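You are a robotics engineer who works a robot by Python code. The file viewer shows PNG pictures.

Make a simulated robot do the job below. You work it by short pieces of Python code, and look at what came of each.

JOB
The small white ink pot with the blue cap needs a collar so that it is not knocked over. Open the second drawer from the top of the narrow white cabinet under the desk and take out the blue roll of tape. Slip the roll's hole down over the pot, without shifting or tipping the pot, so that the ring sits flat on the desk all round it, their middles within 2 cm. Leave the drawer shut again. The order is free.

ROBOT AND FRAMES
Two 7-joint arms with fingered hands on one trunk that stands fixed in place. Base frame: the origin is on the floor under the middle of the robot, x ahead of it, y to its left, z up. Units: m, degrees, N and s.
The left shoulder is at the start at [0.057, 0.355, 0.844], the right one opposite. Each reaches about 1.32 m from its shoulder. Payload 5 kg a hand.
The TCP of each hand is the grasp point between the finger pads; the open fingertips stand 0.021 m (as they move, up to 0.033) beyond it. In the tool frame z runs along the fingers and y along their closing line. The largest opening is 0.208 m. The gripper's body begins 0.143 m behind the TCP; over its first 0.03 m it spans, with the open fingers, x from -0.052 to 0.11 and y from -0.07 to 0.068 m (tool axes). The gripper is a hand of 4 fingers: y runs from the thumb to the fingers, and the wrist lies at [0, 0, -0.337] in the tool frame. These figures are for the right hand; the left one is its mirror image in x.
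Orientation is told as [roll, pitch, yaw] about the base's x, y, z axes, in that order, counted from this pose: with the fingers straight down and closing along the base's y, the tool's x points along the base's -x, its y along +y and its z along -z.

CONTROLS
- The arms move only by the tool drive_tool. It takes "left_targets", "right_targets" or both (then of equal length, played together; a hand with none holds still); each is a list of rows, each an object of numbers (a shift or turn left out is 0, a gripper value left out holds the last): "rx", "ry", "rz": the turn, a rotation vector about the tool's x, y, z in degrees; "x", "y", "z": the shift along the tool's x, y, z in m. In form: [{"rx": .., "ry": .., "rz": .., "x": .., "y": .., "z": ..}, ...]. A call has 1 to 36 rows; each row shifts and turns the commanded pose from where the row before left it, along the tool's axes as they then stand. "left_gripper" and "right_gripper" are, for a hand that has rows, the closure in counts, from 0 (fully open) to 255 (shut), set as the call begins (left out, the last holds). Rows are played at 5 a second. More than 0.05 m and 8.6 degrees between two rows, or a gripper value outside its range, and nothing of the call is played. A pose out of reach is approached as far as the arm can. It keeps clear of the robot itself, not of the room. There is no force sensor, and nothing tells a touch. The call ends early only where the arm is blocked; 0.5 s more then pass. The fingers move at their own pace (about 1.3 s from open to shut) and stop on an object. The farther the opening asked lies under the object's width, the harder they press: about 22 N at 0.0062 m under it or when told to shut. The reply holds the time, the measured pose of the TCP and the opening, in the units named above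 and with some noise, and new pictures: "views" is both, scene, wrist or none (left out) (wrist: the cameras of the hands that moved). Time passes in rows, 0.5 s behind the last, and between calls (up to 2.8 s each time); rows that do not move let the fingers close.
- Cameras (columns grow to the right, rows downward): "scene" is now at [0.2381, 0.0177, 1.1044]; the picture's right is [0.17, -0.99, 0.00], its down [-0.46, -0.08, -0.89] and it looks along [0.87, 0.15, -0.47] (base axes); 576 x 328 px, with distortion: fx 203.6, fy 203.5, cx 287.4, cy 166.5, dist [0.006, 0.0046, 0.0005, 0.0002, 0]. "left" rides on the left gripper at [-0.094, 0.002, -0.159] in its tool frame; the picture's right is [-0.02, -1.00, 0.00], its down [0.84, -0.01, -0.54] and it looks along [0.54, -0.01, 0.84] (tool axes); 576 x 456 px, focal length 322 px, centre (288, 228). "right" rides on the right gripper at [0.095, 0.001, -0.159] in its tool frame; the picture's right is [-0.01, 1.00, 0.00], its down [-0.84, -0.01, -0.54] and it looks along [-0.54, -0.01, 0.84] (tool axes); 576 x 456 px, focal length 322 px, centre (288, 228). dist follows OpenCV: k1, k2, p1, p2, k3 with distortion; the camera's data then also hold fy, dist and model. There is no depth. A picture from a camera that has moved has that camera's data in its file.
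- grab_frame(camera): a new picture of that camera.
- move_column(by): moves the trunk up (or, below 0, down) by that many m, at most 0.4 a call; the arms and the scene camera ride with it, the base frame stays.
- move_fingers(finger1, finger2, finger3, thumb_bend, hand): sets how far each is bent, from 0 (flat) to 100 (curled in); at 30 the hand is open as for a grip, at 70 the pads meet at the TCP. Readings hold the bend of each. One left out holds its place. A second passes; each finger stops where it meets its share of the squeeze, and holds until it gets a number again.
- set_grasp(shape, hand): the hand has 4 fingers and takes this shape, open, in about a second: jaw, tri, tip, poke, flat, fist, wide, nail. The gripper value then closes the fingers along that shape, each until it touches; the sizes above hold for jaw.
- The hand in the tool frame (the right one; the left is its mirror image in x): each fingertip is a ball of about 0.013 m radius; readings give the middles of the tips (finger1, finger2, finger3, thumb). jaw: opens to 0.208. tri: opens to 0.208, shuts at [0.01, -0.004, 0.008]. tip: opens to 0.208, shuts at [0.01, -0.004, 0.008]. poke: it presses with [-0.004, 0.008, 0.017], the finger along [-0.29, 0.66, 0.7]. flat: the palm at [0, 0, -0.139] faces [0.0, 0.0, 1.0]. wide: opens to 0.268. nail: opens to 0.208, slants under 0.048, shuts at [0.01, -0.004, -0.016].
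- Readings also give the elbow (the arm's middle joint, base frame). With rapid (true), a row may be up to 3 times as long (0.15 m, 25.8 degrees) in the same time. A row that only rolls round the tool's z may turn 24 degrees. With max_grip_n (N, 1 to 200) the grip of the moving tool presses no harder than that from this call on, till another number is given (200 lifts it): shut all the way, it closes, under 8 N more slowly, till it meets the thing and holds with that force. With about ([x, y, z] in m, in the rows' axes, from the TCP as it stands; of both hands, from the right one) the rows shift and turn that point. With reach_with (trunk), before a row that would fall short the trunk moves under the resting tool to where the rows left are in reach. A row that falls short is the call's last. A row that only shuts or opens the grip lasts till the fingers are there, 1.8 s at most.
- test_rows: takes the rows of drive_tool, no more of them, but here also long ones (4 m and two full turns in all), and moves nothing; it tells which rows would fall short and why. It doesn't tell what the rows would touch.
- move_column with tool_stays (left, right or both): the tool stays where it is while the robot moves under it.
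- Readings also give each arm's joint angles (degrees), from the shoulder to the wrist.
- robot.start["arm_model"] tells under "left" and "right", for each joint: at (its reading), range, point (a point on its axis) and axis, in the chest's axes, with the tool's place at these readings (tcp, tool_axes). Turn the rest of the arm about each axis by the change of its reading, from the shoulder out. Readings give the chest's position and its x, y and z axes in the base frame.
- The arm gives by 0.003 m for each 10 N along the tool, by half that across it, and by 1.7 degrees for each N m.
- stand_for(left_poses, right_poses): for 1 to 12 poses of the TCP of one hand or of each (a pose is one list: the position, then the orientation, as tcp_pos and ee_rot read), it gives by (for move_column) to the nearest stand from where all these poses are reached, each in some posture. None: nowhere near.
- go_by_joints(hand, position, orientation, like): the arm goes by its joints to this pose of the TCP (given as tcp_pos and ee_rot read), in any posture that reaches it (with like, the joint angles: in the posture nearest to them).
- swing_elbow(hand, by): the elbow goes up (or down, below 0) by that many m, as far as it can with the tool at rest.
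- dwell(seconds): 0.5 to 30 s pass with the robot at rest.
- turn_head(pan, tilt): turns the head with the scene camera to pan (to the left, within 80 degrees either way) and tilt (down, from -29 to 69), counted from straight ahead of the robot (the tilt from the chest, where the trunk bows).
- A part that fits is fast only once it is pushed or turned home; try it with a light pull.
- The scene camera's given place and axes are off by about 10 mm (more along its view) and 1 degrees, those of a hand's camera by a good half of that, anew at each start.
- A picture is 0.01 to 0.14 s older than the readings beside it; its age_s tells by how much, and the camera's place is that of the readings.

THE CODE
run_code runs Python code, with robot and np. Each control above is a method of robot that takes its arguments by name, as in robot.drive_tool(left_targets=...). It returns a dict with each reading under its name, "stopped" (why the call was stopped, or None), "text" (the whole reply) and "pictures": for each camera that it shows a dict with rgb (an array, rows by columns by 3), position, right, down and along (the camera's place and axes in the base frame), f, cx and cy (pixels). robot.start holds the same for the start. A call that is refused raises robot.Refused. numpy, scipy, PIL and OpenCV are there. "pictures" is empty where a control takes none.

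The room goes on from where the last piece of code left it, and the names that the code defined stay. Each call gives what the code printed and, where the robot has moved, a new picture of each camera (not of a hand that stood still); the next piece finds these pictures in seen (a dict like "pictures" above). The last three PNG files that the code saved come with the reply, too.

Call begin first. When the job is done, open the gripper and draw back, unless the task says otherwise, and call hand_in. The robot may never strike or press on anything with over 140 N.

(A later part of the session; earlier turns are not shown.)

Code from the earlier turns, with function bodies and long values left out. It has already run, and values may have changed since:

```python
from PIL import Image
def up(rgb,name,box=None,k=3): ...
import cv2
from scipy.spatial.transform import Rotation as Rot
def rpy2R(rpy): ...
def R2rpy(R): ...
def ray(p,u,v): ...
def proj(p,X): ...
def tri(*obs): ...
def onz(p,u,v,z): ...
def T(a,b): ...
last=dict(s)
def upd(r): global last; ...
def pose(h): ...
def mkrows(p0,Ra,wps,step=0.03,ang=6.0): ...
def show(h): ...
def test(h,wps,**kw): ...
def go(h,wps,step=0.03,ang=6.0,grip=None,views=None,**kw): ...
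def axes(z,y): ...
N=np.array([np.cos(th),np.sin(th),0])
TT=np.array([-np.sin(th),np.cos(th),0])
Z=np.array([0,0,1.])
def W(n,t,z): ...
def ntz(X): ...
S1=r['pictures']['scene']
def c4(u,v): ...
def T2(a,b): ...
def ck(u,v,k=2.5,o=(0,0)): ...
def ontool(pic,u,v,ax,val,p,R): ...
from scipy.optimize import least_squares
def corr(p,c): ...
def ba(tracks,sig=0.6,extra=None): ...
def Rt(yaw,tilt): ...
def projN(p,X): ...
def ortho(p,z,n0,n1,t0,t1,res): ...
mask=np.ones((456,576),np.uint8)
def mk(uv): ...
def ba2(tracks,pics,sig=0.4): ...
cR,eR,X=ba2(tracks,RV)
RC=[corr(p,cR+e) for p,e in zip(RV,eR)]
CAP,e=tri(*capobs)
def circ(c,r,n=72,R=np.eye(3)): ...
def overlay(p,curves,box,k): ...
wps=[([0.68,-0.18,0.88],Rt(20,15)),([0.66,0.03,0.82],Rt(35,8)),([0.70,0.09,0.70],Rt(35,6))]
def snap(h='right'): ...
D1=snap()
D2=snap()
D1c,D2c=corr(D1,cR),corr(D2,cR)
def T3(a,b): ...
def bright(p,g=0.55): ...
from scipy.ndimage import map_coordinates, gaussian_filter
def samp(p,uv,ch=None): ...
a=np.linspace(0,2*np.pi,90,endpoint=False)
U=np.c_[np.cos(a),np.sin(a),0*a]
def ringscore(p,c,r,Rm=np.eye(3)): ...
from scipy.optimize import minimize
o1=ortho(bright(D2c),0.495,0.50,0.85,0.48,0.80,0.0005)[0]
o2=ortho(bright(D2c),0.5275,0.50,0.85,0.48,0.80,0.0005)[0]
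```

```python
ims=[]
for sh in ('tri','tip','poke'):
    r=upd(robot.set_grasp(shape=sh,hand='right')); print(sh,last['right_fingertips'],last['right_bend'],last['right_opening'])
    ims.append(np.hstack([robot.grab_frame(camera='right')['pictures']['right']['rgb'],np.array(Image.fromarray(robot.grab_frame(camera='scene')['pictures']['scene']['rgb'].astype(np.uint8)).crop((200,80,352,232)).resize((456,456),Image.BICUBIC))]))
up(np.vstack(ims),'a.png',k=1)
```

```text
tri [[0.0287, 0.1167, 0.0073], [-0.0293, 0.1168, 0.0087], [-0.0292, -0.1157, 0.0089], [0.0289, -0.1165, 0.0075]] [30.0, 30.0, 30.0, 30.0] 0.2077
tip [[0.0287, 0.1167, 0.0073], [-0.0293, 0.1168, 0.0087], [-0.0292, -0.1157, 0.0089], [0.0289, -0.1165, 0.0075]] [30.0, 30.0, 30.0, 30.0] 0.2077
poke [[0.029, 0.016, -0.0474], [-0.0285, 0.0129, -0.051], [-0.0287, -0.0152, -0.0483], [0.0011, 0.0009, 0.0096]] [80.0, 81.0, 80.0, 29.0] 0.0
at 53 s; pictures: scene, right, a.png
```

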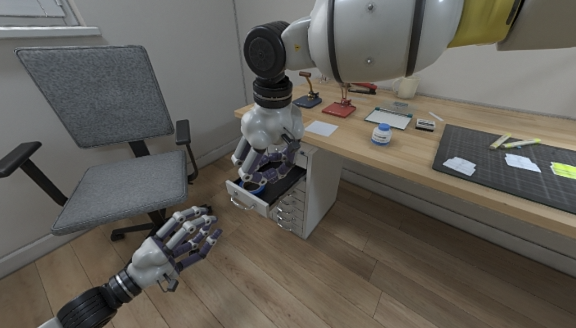

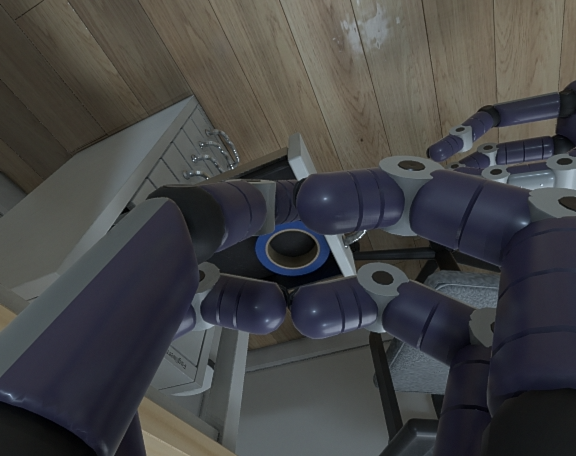

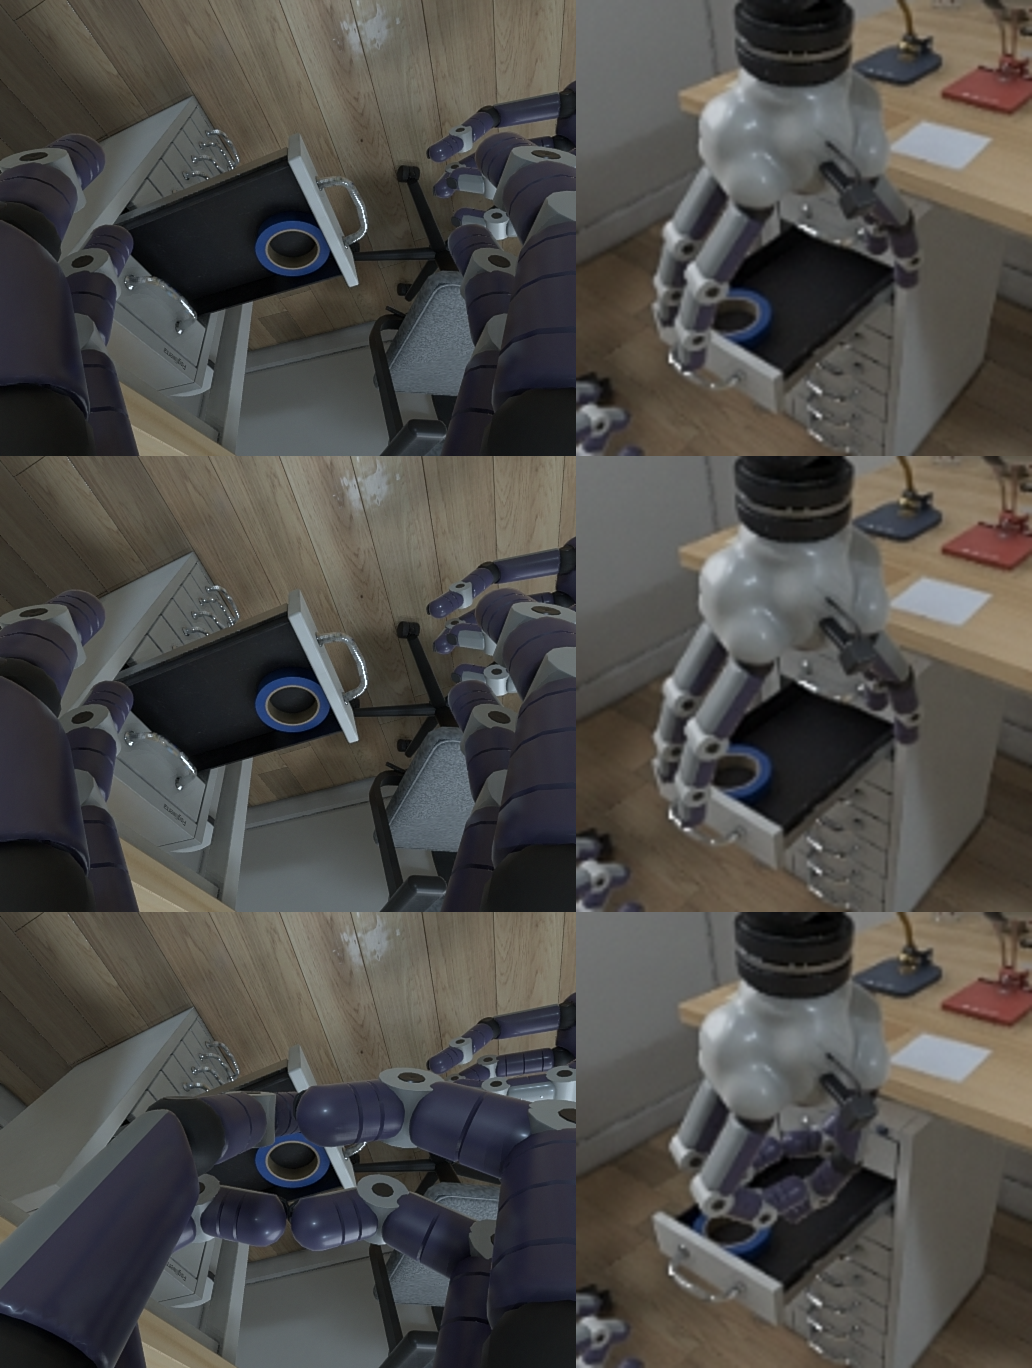

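```python
def Rg(ya,tilt,phi):
    # ya: direction of tool y in the N/T frame; wrist leans by tilt toward direction phi (N/T frame)
    a=np.radians(ya);f=np.radians(phi)
    R=axes(-Z,N*np.cos(a)+TT*np.sin(a)); d=N*np.cos(f)+TT*np.sin(f)
    return Rot.from_rotvec(np.cross(Z,d)*np.radians(tilt)).as_matrix()@R
for n,t in ((0.635,0.635),(0.605,0.635),(0.635,0.62)):
    for phi in (210,248):
        print(n,t,phi,[(tl,robot.stand_for(right_poses=[list(W(n,t,z))+list(R2rpy(Rg(115,tl,phi))) for z in (0.48,0.55)])['text'][4:]) for tl in (0,2,4,6,8,10,12)])
P=robot.grab_frame(camera='right')['pictures']['right']; p,R=pose('right')
for nm,uv in dict(j3=(409,165),j2=(572,200)).items(): print(nm,ontool(corr(P,cR),*uv,0,0.043,p,R))
r=upd(robot.move_fingers(finger1=100,finger2=100,finger3=100,hand='right')); print(last['right_fingertips'],last['right_bend'])
up(robot.grab_frame(camera='scene')['pictures']['scene']['rgb'],'a.png',(200,80,352,232),6)
```

```text
0.635 0.635 210 [(0, 'None'), (2, 'None'), (4, 'None'), (6, 'None'), (8, '-0.1'), (10, '-0.2'), (12, '-0.2')]
0.635 0.635 248 [(0, 'None'), (2, 'None'), (4, 'None'), (6, '-0.2'), (8, '-0.2'), (10, '-0.2'), (12, '-0.2')]
0.605 0.635 210 [(0, 'None'), (2, 'None'), (4, 'None'), (6, 'None'), (8, '-0.1'), (10, '-0.1'), (12, '-0.2')]
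0.605 0.635 248 [(0, 'None'), (2, 'None'), (4, 'None'), (6, '-0.2'), (8, '-0.2'), (10, '-0.2'), (12, '-0.2')]
0.635 0.62 210 [(0, 'None'), (2, 'None'), (4, 'None'), (6, '-0.2'), (8, '-0.2'), (10, '-0.2'), (12, '-0.2')]
0.635 0.62 248 [(0, 'None'), (2, 'None'), (4, '-0.2'), (6, '-0.2'), (8, '-0.2'), (10, '-0.2'), (12, '-0.2')]
j3 [ 0.043   0.0455 -0.0463]
j2 [ 0.043   0.0851 -0.074 ]
[[0.0293, 0.0014, -0.0431], [-0.029, 0.0116, -0.0378], [-0.0289, -0.0121, -0.0374], [0.0009, -0.0007, 0.0088]] [84.0, 79.0, 79.0, 30.0]
at 54 s; pictures: scene, right, a.png
```

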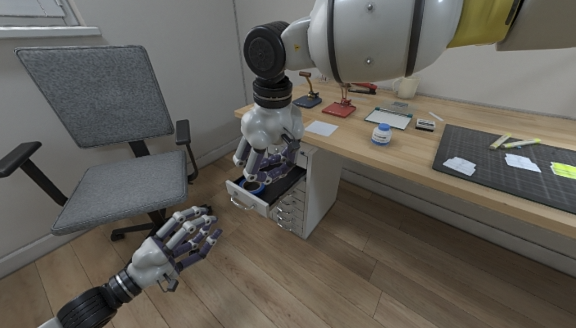

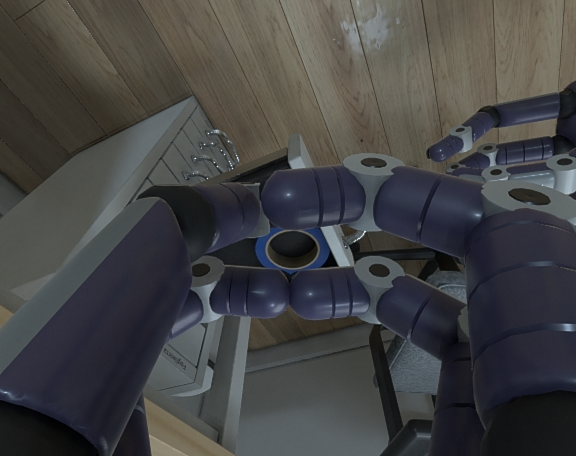

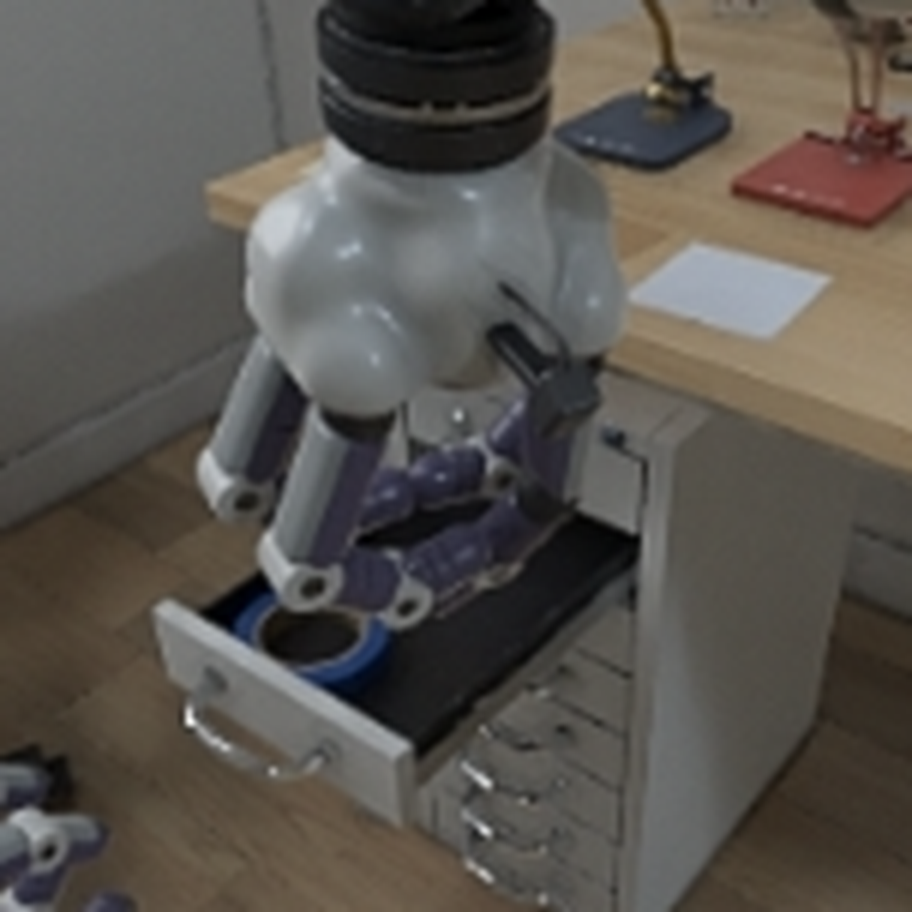

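```python
print('wall',onz(S1,150/2.5,562/2.5,0),onz(S1,480/2.5,483/2.5,0))
upd(robot.set_grasp(shape='jaw',hand='right'))
go('right',[(W(0.56,0.50,0.64),Rg(140,8,235))],step=0.02)
r=upd(robot.move_column(by=-0.2,tool_stays='right')); print(r['text'])
r=upd(robot.turn_head(pan=15,tilt=25))
```

```text
wall [0.0899 1.7928 0.    ] [0.7627 1.3568 0.    ]
right t 56.6 pos [0.742, 0.1148, 0.6408] rot [0.7, -7.9, 17.0] open 0.2075 J [128.3, -0.4, -115.0, 80.4, -60.8, 68.4, 143.8] elb [0.5069, -0.3155, 1.0862] stopped None
time: 60.3
left_tcp_pos: [0.6616, 0.3192, 0.3008]
left_ee_rot: [90.1, 0.0, -123.4]
left_opening: 0.0406
left_shape: jaw
left_bend: [62.0, 62.0, 62.0, 62.0]
left_fingertips: [[-0.0294, 0.0325, 0.0072], [0.0289, 0.033, 0.0075], [0.0287, -0.034, 0.008], [-0.0299, -0.0332, 0.0086]]
left_joint angles: [-8.3, 49.0, -1.5, 134.3, -165.0, -1.7, -157.1]
left_elbow: [-0.0273, 0.7406, 0.3374]
right_tcp_pos: [0.7421, 0.115, 0.6409]
right_ee_rot: [0.7, -8.1, 17.1]
right_opening: 0.2075
right_shape: jaw
right_bend: [30.0, 30.0, 30.0, 30.0]
right_fingertips: [[0.0284, 0.1162, 0.0078], [-0.0292, 0.117, 0.0089], [-0.0291, -0.1168, 0.0074], [0.0303, -0.1177, 0.0086]]
right_joint angles: [155.0, 2.5, -102.8, 79.3, -55.3, 83.4, 145.0]
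right_elbow: [0.524, -0.341, 0.9612]
trunk travel left (down, up): [-0.025, 0.596]
chest position: [0.1081, 0.0006, 0.6486]
chest axes: [[0.9045, -0.0001, -0.4266], [0.0001, 1.0, 0.0], [0.4266, 0.0, 0.9045]]
head pan, tilt: [5.1, 37.9]
at 61 s; pictures: scene, right, left
```

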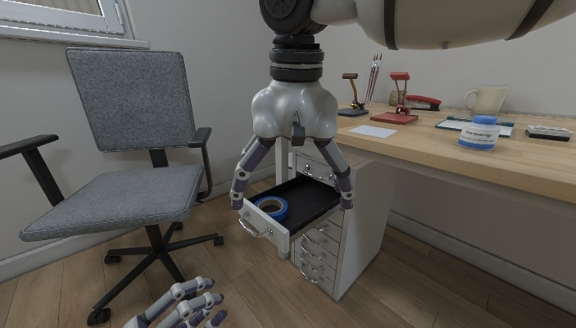

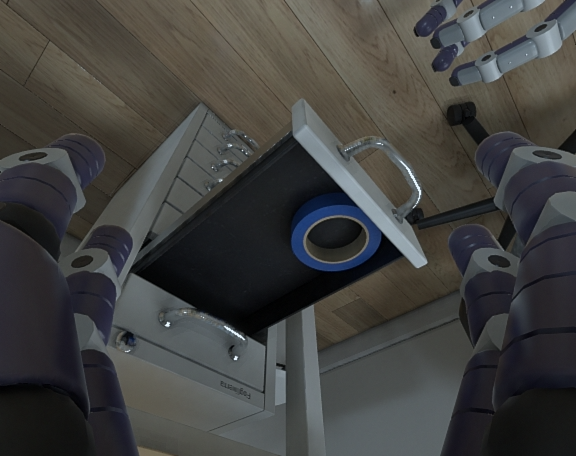

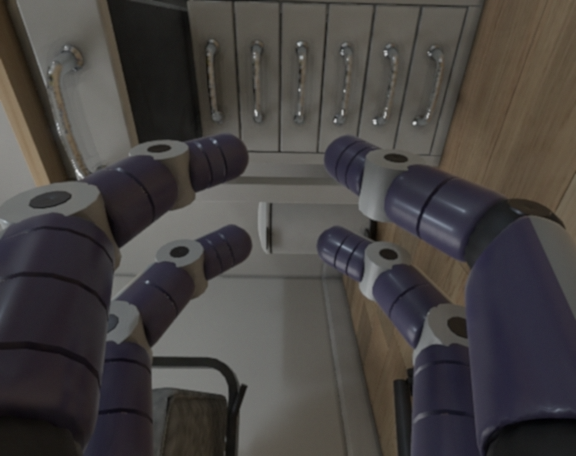

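```python
print(r['stopped'],last['head pan, tilt'])
def okrows(h,wps):
    p,R=pose(h); return robot.test_rows(**{h+'_targets':mkrows(p,R,wps,step=0.05,ang=8)})['text'].split('\n')[0][:230]
for tl,phi in ((0,0),(2,230),(4,230),(6,230),(6,205),(8,205)):
    R=Rg(113,tl,phi); print(tl,phi,okrows('right',[(W(0.65,0.635,0.56),R),(W(0.65,0.635,0.48),R)]))
for tl in (6,8,10,12):
    R=Rg(100,tl,235); print('poke',tl,okrows('right',[(W(0.628,0.68,0.54),R),(W(0.628,0.68,0.485),R),(W(0.67,0.62,0.485),R)]))
```

```text
None [15.0, 25.0]
0 0 right hand would fall short: row 4 (row 4: the arm would meet the robot's body; short by 0.04 m and 6.0 degrees; no clear posture reaches the last pose from here; it does with the tool turned by [15.0, -3.0, 0.0] degrees about the
2 230 right hand would fall short: row 4 (row 4: the arm would meet the robot's body; short by 0.032 m and 5.0 degrees; no clear posture reaches the last pose from here; it does with the tool turned by [15.0, -3.0, 0.0] degrees about th
4 230 right hand would fall short: row 4 (row 4: the arm would meet the robot's body; short by 0.022 m and 3.0 degrees; another posture of the arm reaches the last pose; with reach_with the robot looks for a place from which the rows ar
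6 230 right hand would fall short: row 4 (row 4: the arm would meet the robot's body; short by 0.012 m and 2.0 degrees; another posture of the arm reaches the last pose; with reach_with the robot looks for a place from which the rows ar
6 205 right hand would fall short: row 4 (row 4: the arm would meet the robot's body; short by 0.023 m and 3.0 degrees; another posture of the arm reaches the last pose; with reach_with the robot looks for a place from which the rows ar
8 205 right hand would fall short: row 4 (row 4: the arm would meet the robot's body; short by 0.019 m and 3.0 degrees; another posture of the arm reaches the last pose; with reach_with the robot looks for a place from which the rows ar
poke 6 right hand would fall short: row 5, 6 (row 5: the arm would meet the robot's body; short by 0.026 m and 4.0 degrees; another posture of the arm reaches the last pose; with reach_with the robot looks for a place from which the rows
poke 8 right hand would fall short: row 5, 6 (row 5: the arm would meet the robot's body; short by 0.019 m and 3.0 degrees; another posture of the arm reaches the last pose; with reach_with the robot looks for a place from which the rows
poke 10 right hand would fall short: row 5, 6 (row 5: the arm would meet the robot's body; short by 0.01 m and 2.0 degrees; another posture of the arm reaches the last pose; with reach_with the robot looks for a place from which the rows 
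poke 12 right hand would fall short: row 6 (row 6: the arm would meet the robot's body; short by 0.034 m and 6.0 degrees; another posture of the arm reaches the last pose; with reach_with the robot looks for a place from which the rows ar
at 61 s; pictures: scene
```

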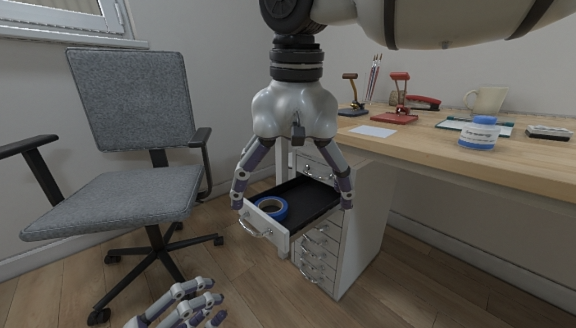

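```python
AM=robot.start['arm_model']
def fk(h,q):
    m=AM[h];Rr=np.eye(3);tt=np.zeros(3);pts=[]
    for i in range(7):
        a=np.array(m['axis'][i]);a/=np.linalg.norm(a);p0=np.array(m['point'][i])
        pts.append(Rr@p0+tt)
        Ri=Rot.from_rotvec(a*np.radians(q[i]-m['at'][i])).as_matrix()
        tt=tt+Rr@(p0-Ri@p0);Rr=Rr@Ri
    C=np.array(last['chest axes']).T;c=np.array(last['chest position'])
    return C@(Rr@np.array(m['tcp'])+tt)+c, C@Rr@np.array(m['tool_axes']).T,[C@x+c for x in pts]
p,R,pts=fk('right',last['right_joint angles']); print(p,R2rpy(R),pts[3],last['right_elbow'])
def ik(h,p,R,q0,fix=None):
    lo,hi=np.array(AM[h]['range']).T
    def f(q):
        a,B,_=fk(h,q); r=np.r_[(a-p)*100,Rot.from_matrix(R.T@B).as_rotvec()*30,(q-q0)*1e-4]
        if fix: r=np.r_[r,(q[fix[0]]-fix[1])*0.1]
        return r
    o=least_squares(f,np.clip(q0,lo+.01,hi-.01),bounds=(lo,hi)); return o.x,np.linalg.norm(o.fun[:6])
q0=np.array(last['right_joint angles'])
for tl in (0,6):
  for j3 in (-130,-115,-100,-90,-80,-65):
    q,e=ik('right',W(0.65,0.635,0.48),Rg(113,tl,230),q0,(2,j3)); print(tl,q.round(1),round(e,3),fk('right',q)[2][3])
```

```text
[0.7426 0.116  0.6402] [ 0.8074 -8.0989 17.0751] [ 0.5242 -0.3407  0.9601] [0.5246, -0.3425, 0.9584]
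0 [ 142.7  -20.5 -130.    38.9  -35.4   84.3  146.6] 0.0 [ 0.5519 -0.1492  0.8339]
0 [ 137.7  -17.5 -115.    38.9  -52.1   88.4  151. ] 0.0 [ 0.572  -0.169   0.8071]
0 [ 132.2  -15.9 -100.    38.9  -68.5   93.7  154. ] 0.0 [ 0.5876 -0.1802  0.7733]
0 [128.3 -15.5 -90.   38.9 -79.3  97.6 155.1] 0.0 [ 0.5948 -0.1824  0.7485]
0 [124.5 -15.9 -80.   38.9 -90.2 101.6 155.5] 0.0 [ 0.5992 -0.1802  0.723 ]
0 [ 118.9  -17.5  -65.    38.9 -106.9  107.5  154.6] 0.0 [ 0.6    -0.169   0.6859]
6 [ 147.8  -17.  -130.    51.3  -37.2   73.7  151.1] 0.0 [ 0.543  -0.1783  0.8771]
6 [ 141.1  -12.9 -115.    51.3  -55.    79.6  157. ] 0.0 [ 0.5733 -0.2078  0.8391]
6 [ 133.8  -10.7 -100.    51.3  -71.6   86.9  160.7] 0.0 [ 0.5967 -0.2244  0.7909]
6 [128.7 -10.2 -90.   51.3 -82.4  92.1 161.9] 0.0 [ 0.6075 -0.2276  0.7553]
6 [123.7 -10.7 -80.   51.3 -93.1  97.5 162.1] 0.0 [ 0.614  -0.2244  0.7188]
6 [ 116.4  -12.9  -65.    51.3 -109.6  105.5  160.5] 0.0 [ 0.615  -0.2078  0.6652]
at 61 s; pictures: none, as the robot has not moved
```

```python
r=upd(robot.swing_elbow(hand='right',by=-0.07)); show('right'); print(ntz(np.array(last['right_elbow'])))
for tl,phi in ((0,0),(2,230),(4,230),(6,230),(6,205),(8,205),(8,220)):
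    R=Rg(113,tl,phi); print(tl,phi,okrows('right',[(W(0.65,0.635,0.56),R),(W(0.65,0.635,0.48),R)])[:130])
for tl in (6,8,10,12):
    R=Rg(105,tl,235); print('poke',tl,okrows('right',[(W(0.628,0.68,0.54),R),(W(0.628,0.68,0.485),R),(W(0.67,0.62,0.485),R)])[:130])
```

```text
right t 62.8 pos [0.7413, 0.1148, 0.6415] rot [0.8, -8.2, 17.1] open 0.2075 J [144.9, 3.6, -88.3, 79.2, -68.4, 93.7, 150.4] elb [0.5744, -0.3499, 0.8893] stopped None
[0.6723 0.0194 0.8893]
0 0 right hand would fall short: row 4 (row 4: the arm would meet the robot's body; short by 0.039 m and 6.0 degrees; no clear posture
2 230 right hand would fall short: row 4 (row 4: the arm would meet the robot's body; short by 0.031 m and 5.0 degrees; no clear posture
4 230 right hand would fall short: row 4 (row 4: the arm would meet the robot's body; short by 0.022 m and 3.0 degrees; another posture 
6 230 right hand would fall short: row 4 (row 4: the arm would meet the robot's body; short by 0.01 m and 1.0 degrees; another posture o
6 205 right hand would fall short: row 4 (row 4: the arm would meet the robot's body; short by 0.024 m and 3.0 degrees; another posture 
8 205 right hand would fall short: row 4 (row 4: the arm would meet the robot's body; short by 0.018 m and 3.0 degrees; another posture 
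8 220 right hand would fall short: row 4 (row 4: the arm would meet the robot's body; short by 0.006 m and 1.0 degrees; another posture 
poke 6 right hand would fall short: row 4, 5 (row 4: the arm would meet the robot's body; short by 0.016 m and 2.0 degrees; another postu
poke 8 right hand would fall short: row 4, 5 (row 4: the arm would meet the robot's body; short by 0.007 m and 1.0 degrees; another postu
poke 10 right hand would fall short: row 5 (row 5: the arm would meet the robot's body; short by 0.042 m and 6.0 degrees; another posture 
poke 12 right hand would fall short: row 5 (row 5: the arm would meet the robot's body; short by 0.031 m and 5.0 degrees; another posture
at 63 s; pictures: scene
```

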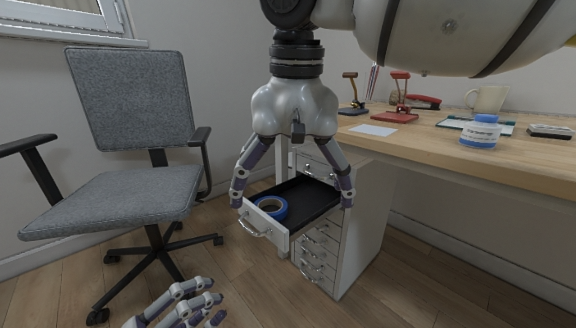

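```python
def full(h,wps):
    p,R=pose(h); rows=mkrows(p,R,wps,step=0.03,ang=8); print(len(rows),robot.test_rows(**{h+'_targets':rows})['text'].split('\n')[0])
R=Rg(113,6,230); full('right',[(W(0.65,0.635,0.60),R),(W(0.65,0.635,0.48),R)])
R=Rg(113,10,230); full('right',[(W(0.65,0.635,0.60),R),(W(0.65,0.635,0.48),R)])
R=Rg(113,14,235); full('right',[(W(0.65,0.635,0.60),R),(W(0.65,0.635,0.48),R)])
for tl in (0,4,8,12,16,20,24):
    print(tl,[robot.stand_for(left_poses=[list(np.array([*CAP[:2],z]))+list(R2rpy(Rg(90,tl,176)))])['text'] for z in (0.76,0.83)])
```

```text
10 right hand would fall short: row 6 (row 6: the arm would meet the robot's body; short by 0.019 m and 3.0 degrees; another posture of the arm reaches the last pose; with reach_with the robot looks for a place from which the rows are in reach)
10 every row is in reach
10 every row is in reach
0 ['by: None', 'by: None']
4 ['by: None', 'by: None']
8 ['by: None', 'by: None']
12 ['by: None', 'by: None']
16 ['by: None', 'by: None']
20 ['by: 0.3', 'by: 0.4']
24 ['by: 0.3', 'by: 0.3']
at 63 s; pictures: scene
```

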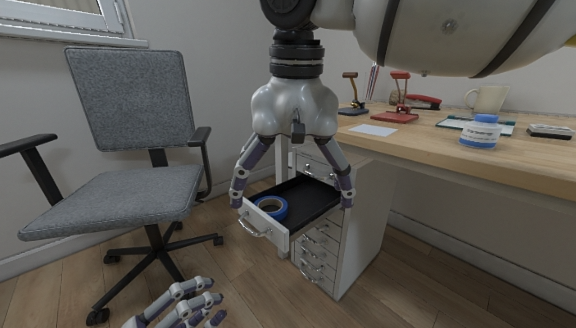

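```python
for ya in (113,103):
  for tl,phi in ((0,0),(2,230),(3,230),(4,230),(5,230),(5,205),(6,205),(7,205)):
    R=Rg(ya,tl,phi); print(ya,tl,phi,end=' '); full('right',[(W(0.645,0.635,0.56),Rg(ya,12,235)),(W(0.645,0.635,0.48),Rg(ya,12,235)),(W(0.645,0.635,0.48),R)])
```

```text
113 0 0 11 right hand would fall short: row 11 (row 11: the arm would meet the robot's body; short by 0.001 m and 4.0 degrees; no clear posture reaches the last pose from here; it does with the tool turned by [15.0, -3.0, 0.0] degrees about the base axes; with reach_with the robot looks for a place from which the rows are in reach)
113 2 230 11 every row is in reach
113 3 230 11 every row is in reach
113 4 230 11 every row is in reach
113 5 230 10 every row is in reach
113 5 205 11 every row is in reach
113 6 205 10 every row is in reach
113 7 205 10 every row is in reach
103 0 0 11 right hand would fall short: row 11 (row 11: the arm would meet the robot's body; short by 0.0 m and 6.0 degrees; no clear posture reaches the last pose from here; it does with the tool turned by [14.0, -5.0, 0.0] degrees about the base axes; with reach_with the robot looks for a place from which the rows are in reach)
103 2 230 11 right hand would fall short: row 11 (row 11: the arm would meet the robot's body; short by 0.0 m and 5.0 degrees; no clear posture reaches the last pose from here; it does with the tool turned by [14.0, -5.0, 0.0] degrees about the base axes; with reach_with the robot looks for a place from which the rows are in reach)
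103 3 230 11 right hand would fall short: row 11 (row 11: the arm would meet the robot's body; short by 0.0 m and 4.0 degrees; the last pose is in reach with the trunk moved by 0.05 m; with reach_with the robot looks for a place from which the rows are in reach)
103 4 230 11 right hand would fall short: row 11 (row 11: the arm would meet the robot's body; short by 0.0 m and 4.0 degrees; another posture of the arm reaches the last pose; with reach_with the robot looks for a place from which the rows are in reach)
103 5 230 10 every row is in reach
103 5 205 11 right hand would fall short: row 11 (row 11: the arm would meet the robot's body; short by 0.0 m and 4.0 degrees; the last pose is in reach with the trunk moved by 0.05 m; with reach_with the robot looks for a place from which the rows are in reach)
103 6 205 10 right hand would fall short: row 10 (row 10: the arm would meet the robot's body; short by 0.0 m and 4.0 degrees; another posture of the arm reaches the last pose; with reach_with the robot looks for a place from which the rows are in reach)
103 7 205 10 right hand would fall short: row 10 (row 10: the arm would meet the robot's body; short by 0.0 m and 3.0 degrees; another posture of the arm reaches the last pose; with reach_with the robot looks for a place from which the rows are in reach)
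at 63 s; pictures: scene
```

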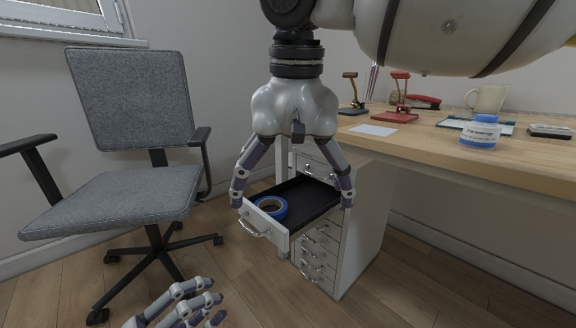

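```python
D3=snap()
w1=[(W(0.60,0.60,0.60),Rg(113,12,225))]; w2=[(W(0.57,0.66,0.60),Rg(105,16,235))]
full('right',w1+w2)
go('right',w1,step=0.015,ang=4); D4=snap()
go('right',w2,step=0.015,ang=4); D5=snap()
up(bright(D4)['rgb'],'a.png',k=2.5);up(bright(D5)['rgb'],'b.png',k=2.5)
```

```text
7 every row is in reach
right t 65.3 pos [0.8296, 0.1747, 0.5992] rot [4.4, -10.9, -10.1] open 0.2075 J [143.1, -5.7, -94.4, 64.6, -72.2, 89.3, 170.0] elb [0.5753, -0.2661, 0.8664] stopped None
right t 67.2 pos [0.8364, 0.2409, 0.5987] rot [9.6, -11.9, -19.0] open 0.2075 J [154.4, -14.3, -114.2, 58.8, -50.9, 74.3, 172.3] elb [0.5131, -0.1952, 0.9337] stopped None
at 68 s; pictures: scene, right, a.png, b.png
```

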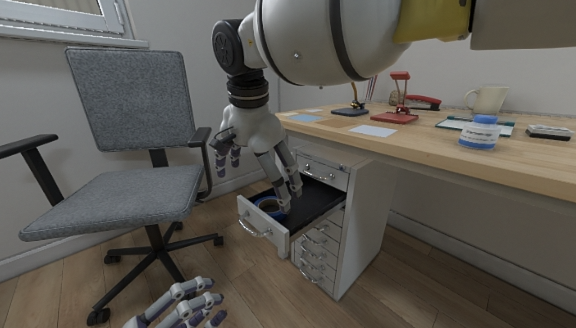

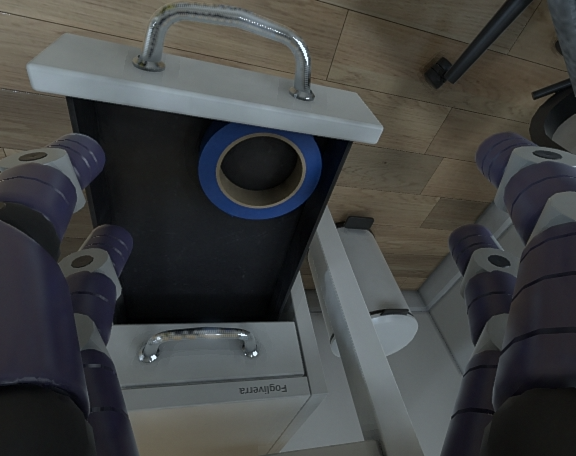

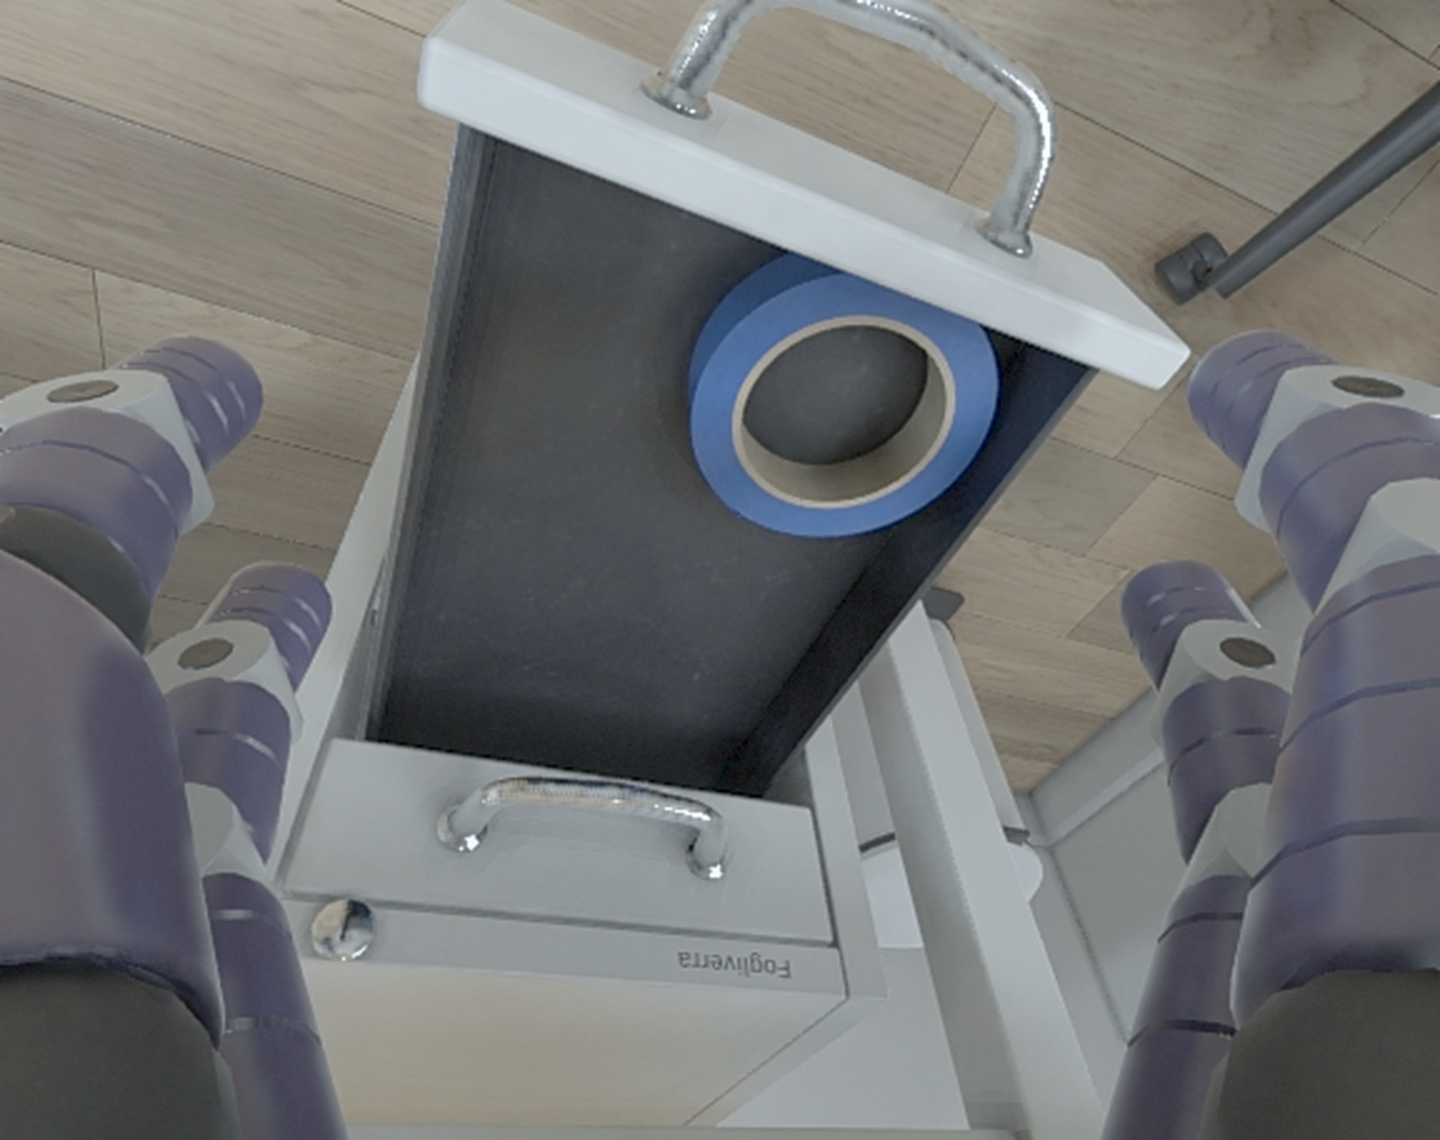

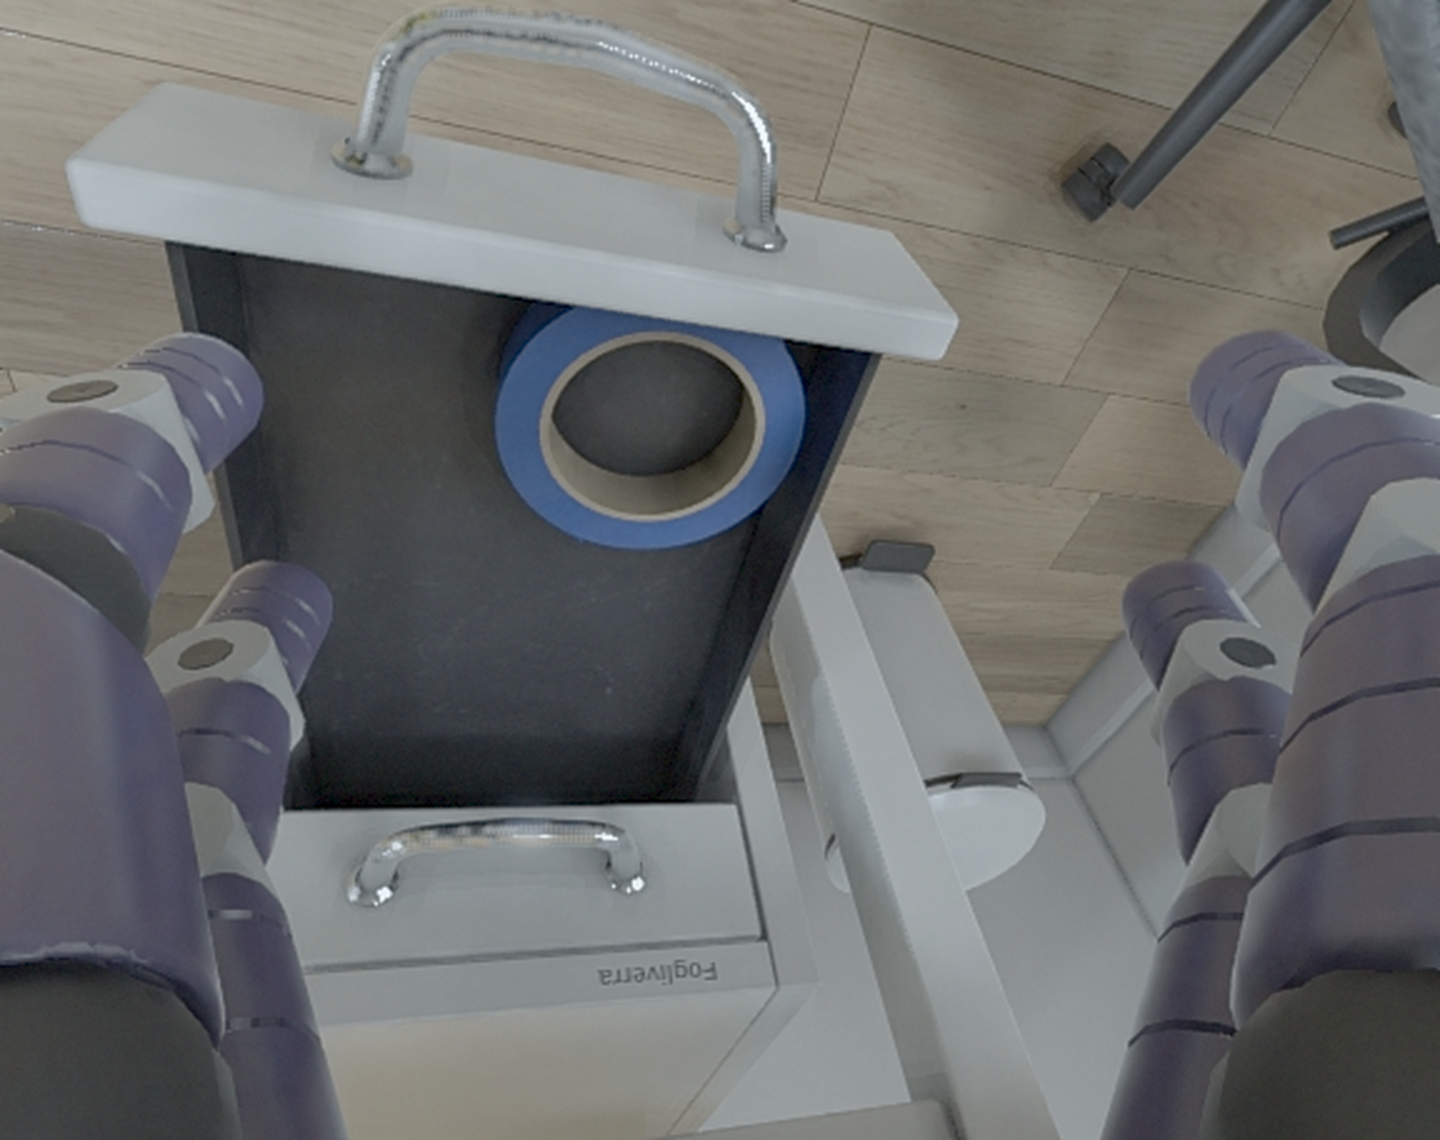

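```python
D3c,D4c,D5c=[corr(p,cR) for p in (D3,D4,D5)]
def fitring(pics,c0,r0=0.04,fixr=False,fixz=False):
    def un(x):
        c=np.array([x[0],x[1],c0[2] if fixz else x[2]]); return c,(r0 if fixr else x[3])
    x0=np.r_[c0,r0]
    o=minimize(lambda x:-sum(ringscore(p,*un(x)) for p in pics),x0,method='Nelder-Mead',options=dict(initial_simplex=np.r_[[x0],x0+np.eye(4)*0.002],xatol=1e-5,fatol=1e-3))
    c,r_=un(o.x); print('ring',ntz(c),round(r_,4),[round(ringscore(p,c,r_),1) for p in pics]); return c,r_
for p in (D3c,D4c,D5c): pass
X,e=tri((D4c,*ck(845,408)),(D5c,*ck(652,423)),(D3c,336,238),(D2c,*ck(585,499,2))); print(ntz(X),e)
RO,rc=fitring([D1c,D2c,D3c,D4c,D5c],X)
fitring([D4c,D5c],X);fitring([D3c,D4c,D5c],X)
def T4(a,b):
    X,e=tri((D4c,*ck(*a)),(D5c,*ck(*b))); return ntz(X),e
for nm,a,b in [('front R out top',(428,40),(68,161)),('front R in top',(420,103),(82,222)),('front L out top',(1189,350),(957,320)),('front L in top',(1158,389),(940,358)),('floor speck',(697,676),(609,690)),('d1 bottom L',(810,809),(735,804)),('d1 top L',(834,945),(763,939)),('footR',(677,95),(372,159)),('footL',(1004,236),(755,234))]:
    print(nm,*T4(a,b))
def tline(p,a,b):
    o,d1=ray(p,*ck(*a));_,d2=ray(p,*ck(*b));n=np.cross(d1,d2);return n/np.linalg.norm(n),o
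def line2(l1,l2,n):
    A=np.array([l1[0],l2[0],N]);b=np.array([l1[0]@l1[1],l2[0]@l2[1],n]);return ntz(np.linalg.solve(A,b))
for nm,a,b in [('L wall top outer',((1095,372),(762,797)),((882,357),(695,800))),('L floor edge',((870,560),(740,745)),((752,540),(690,735))),('R wall top outer',((459,126),(364,735)),((165,243),(235,565))),('R floor edge',((495,143),(385,715)),((238,255),(275,555)))]:
    print(nm,[line2(tline(D4c,*a),tline(D5c,*b),n) for n in (0.6,0.7)])
cs=[circ(RO,0.038),circ(RO,0.0575),circ(RO-[0,0,0.025],0.038),circ(RO-[0,0,0.030],0.038),circ(RO-[0,0,0.025],0.0575)]
Image.fromarray(np.hstack([overlay(bright(D4c),cs,(265,90,415,230),5),overlay(bright(D3c),cs,(276,180,396,292),6.25)])).save('a.png')
```

```text
[0.6171 0.6645 0.4913] [0.0015, 0.0004, 0.0006, 0.0013]
ring [0.6185 0.6645 0.4951] 0.0389 [np.float64(61.6), np.float64(58.4), np.float64(74.8), np.float64(68.0), np.float64(49.0)]
ring [0.622  0.6665 0.4898] 0.0396 [np.float64(72.0), np.float64(53.4)]
ring [0.6194 0.6648 0.4944] 0.039 [np.float64(75.2), np.float64(69.1), np.float64(52.2)]
front R out top [0.5518 0.5112 0.5191] [0.0005, 0.0005]
front R in top [0.5648 0.512  0.5211] [0.0005, 0.0005]
front L out top [0.5443 0.7403 0.522 ] [0.0007, 0.0007]
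front L in top [0.5588 0.7429 0.5198] [0.0002, 0.0002]
floor speck [0.8067 0.6854 0.4634] [0.0005, 0.0005]
d1 bottom L [0.8182 0.7502 0.5263] [0.0003, 0.0003]
d1 top L [0.8201 0.7518 0.5949] [0.0007, 0.0007]
footR [0.5466 0.5711 0.4901] [0.0009, 0.0009]
footL [0.5438 0.6811 0.4895] [0.0008, 0.0008]
L wall top outer [array([0.6  , 0.736, 0.499]), array([0.7   , 0.7391, 0.4987])]
L floor edge [array([0.6   , 0.723 , 0.4712]), array([0.7   , 0.7359, 0.4556])]
R wall top outer [array([0.6   , 0.5192, 0.4919]), array([0.7   , 0.5229, 0.4929])]
R floor edge [array([0.6   , 0.5266, 0.4568]), array([0.7   , 0.5304, 0.4693])]
at 68 s; pictures: a.png
```

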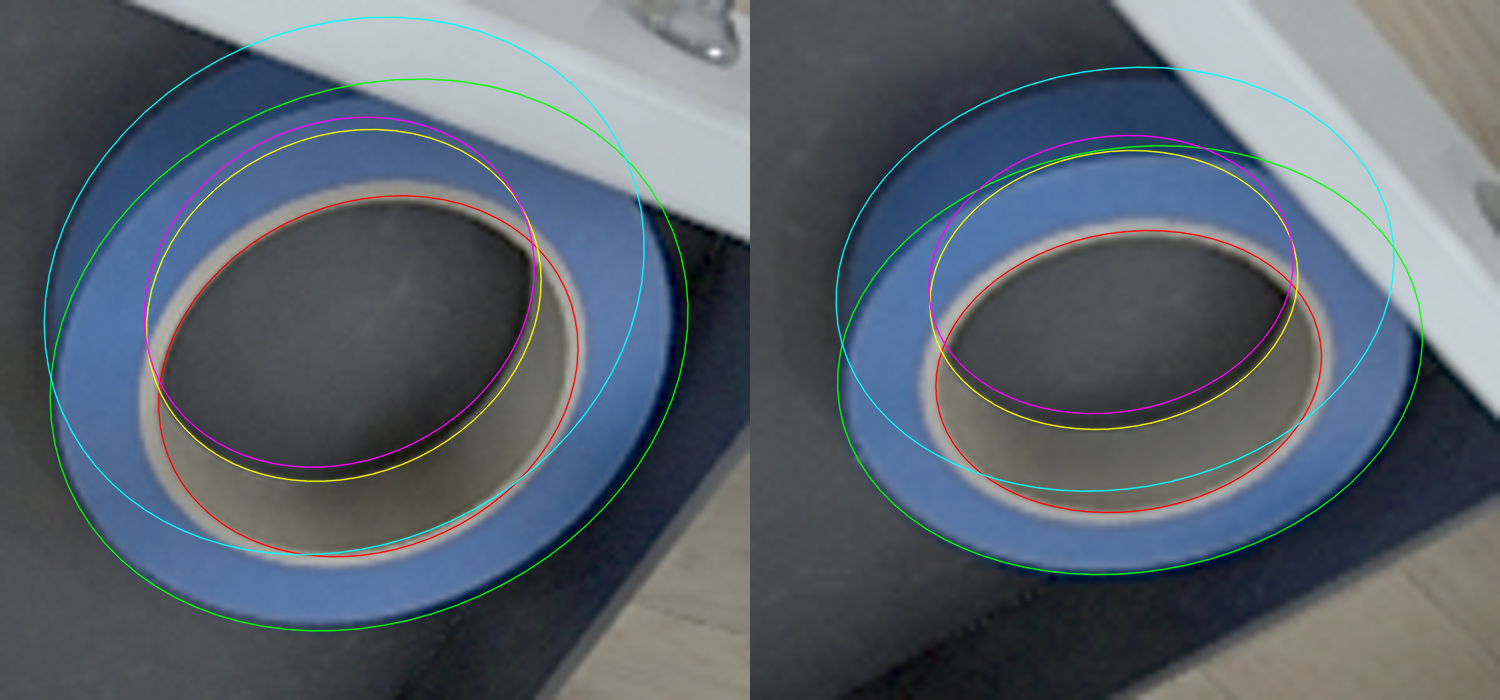

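```python
upd(robot.set_grasp(shape='poke',hand='right')); tb=np.array(last['right_fingertips'][3]); print(last['right_fingertips'])
def pk(n,t,z,R): return (W(n,t,z)-R@tb,R)
Ra=Rg(114,14,235); Rb=Rg(114,10,235)
wa=[pk(0.629,0.677,0.56,Ra),pk(0.629,0.677,0.52,Rg(114,11,235))]
wb=[pk(0.629,0.677,0.481,Rb)]; wc=[pk(0.640,0.660,0.481,Rb),pk(0.663,0.634,0.481,Rb)]
full('right',wa+wb+wc)
go('right',wa,step=0.012,ang=3); D6=snap()
up(bright(D6)['rgb'],'a.png',k=2); up(bright(robot.grab_frame(camera='scene')['pictures']['scene'])['rgb'],'b.png',(220,130,360,260),8)
```

```text
[[0.0297, 0.0139, -0.0476], [-0.0301, 0.0126, -0.0512], [-0.0293, -0.0154, -0.0455], [0.0007, 0.0019, 0.0088]]
10 right hand would fall short: row 2, 4, 5, 6 (row 2: the arm would meet the robot's body; short by 0.011 m and 2.0 degrees; another posture of the arm reaches the last pose; with reach_with the robot looks for a place from which the rows are in reach)
right t 70.6 pos [0.8648, 0.2312, 0.5831] rot [8.7, -11.9, -14.2] open 0.0 J [150.3, -13.7, -112.3, 55.5, -54.6, 76.1, 165.9] elb [0.5338, -0.2036, 0.9065] stopped None
at 71 s; pictures: scene, right, a.png, b.png
```

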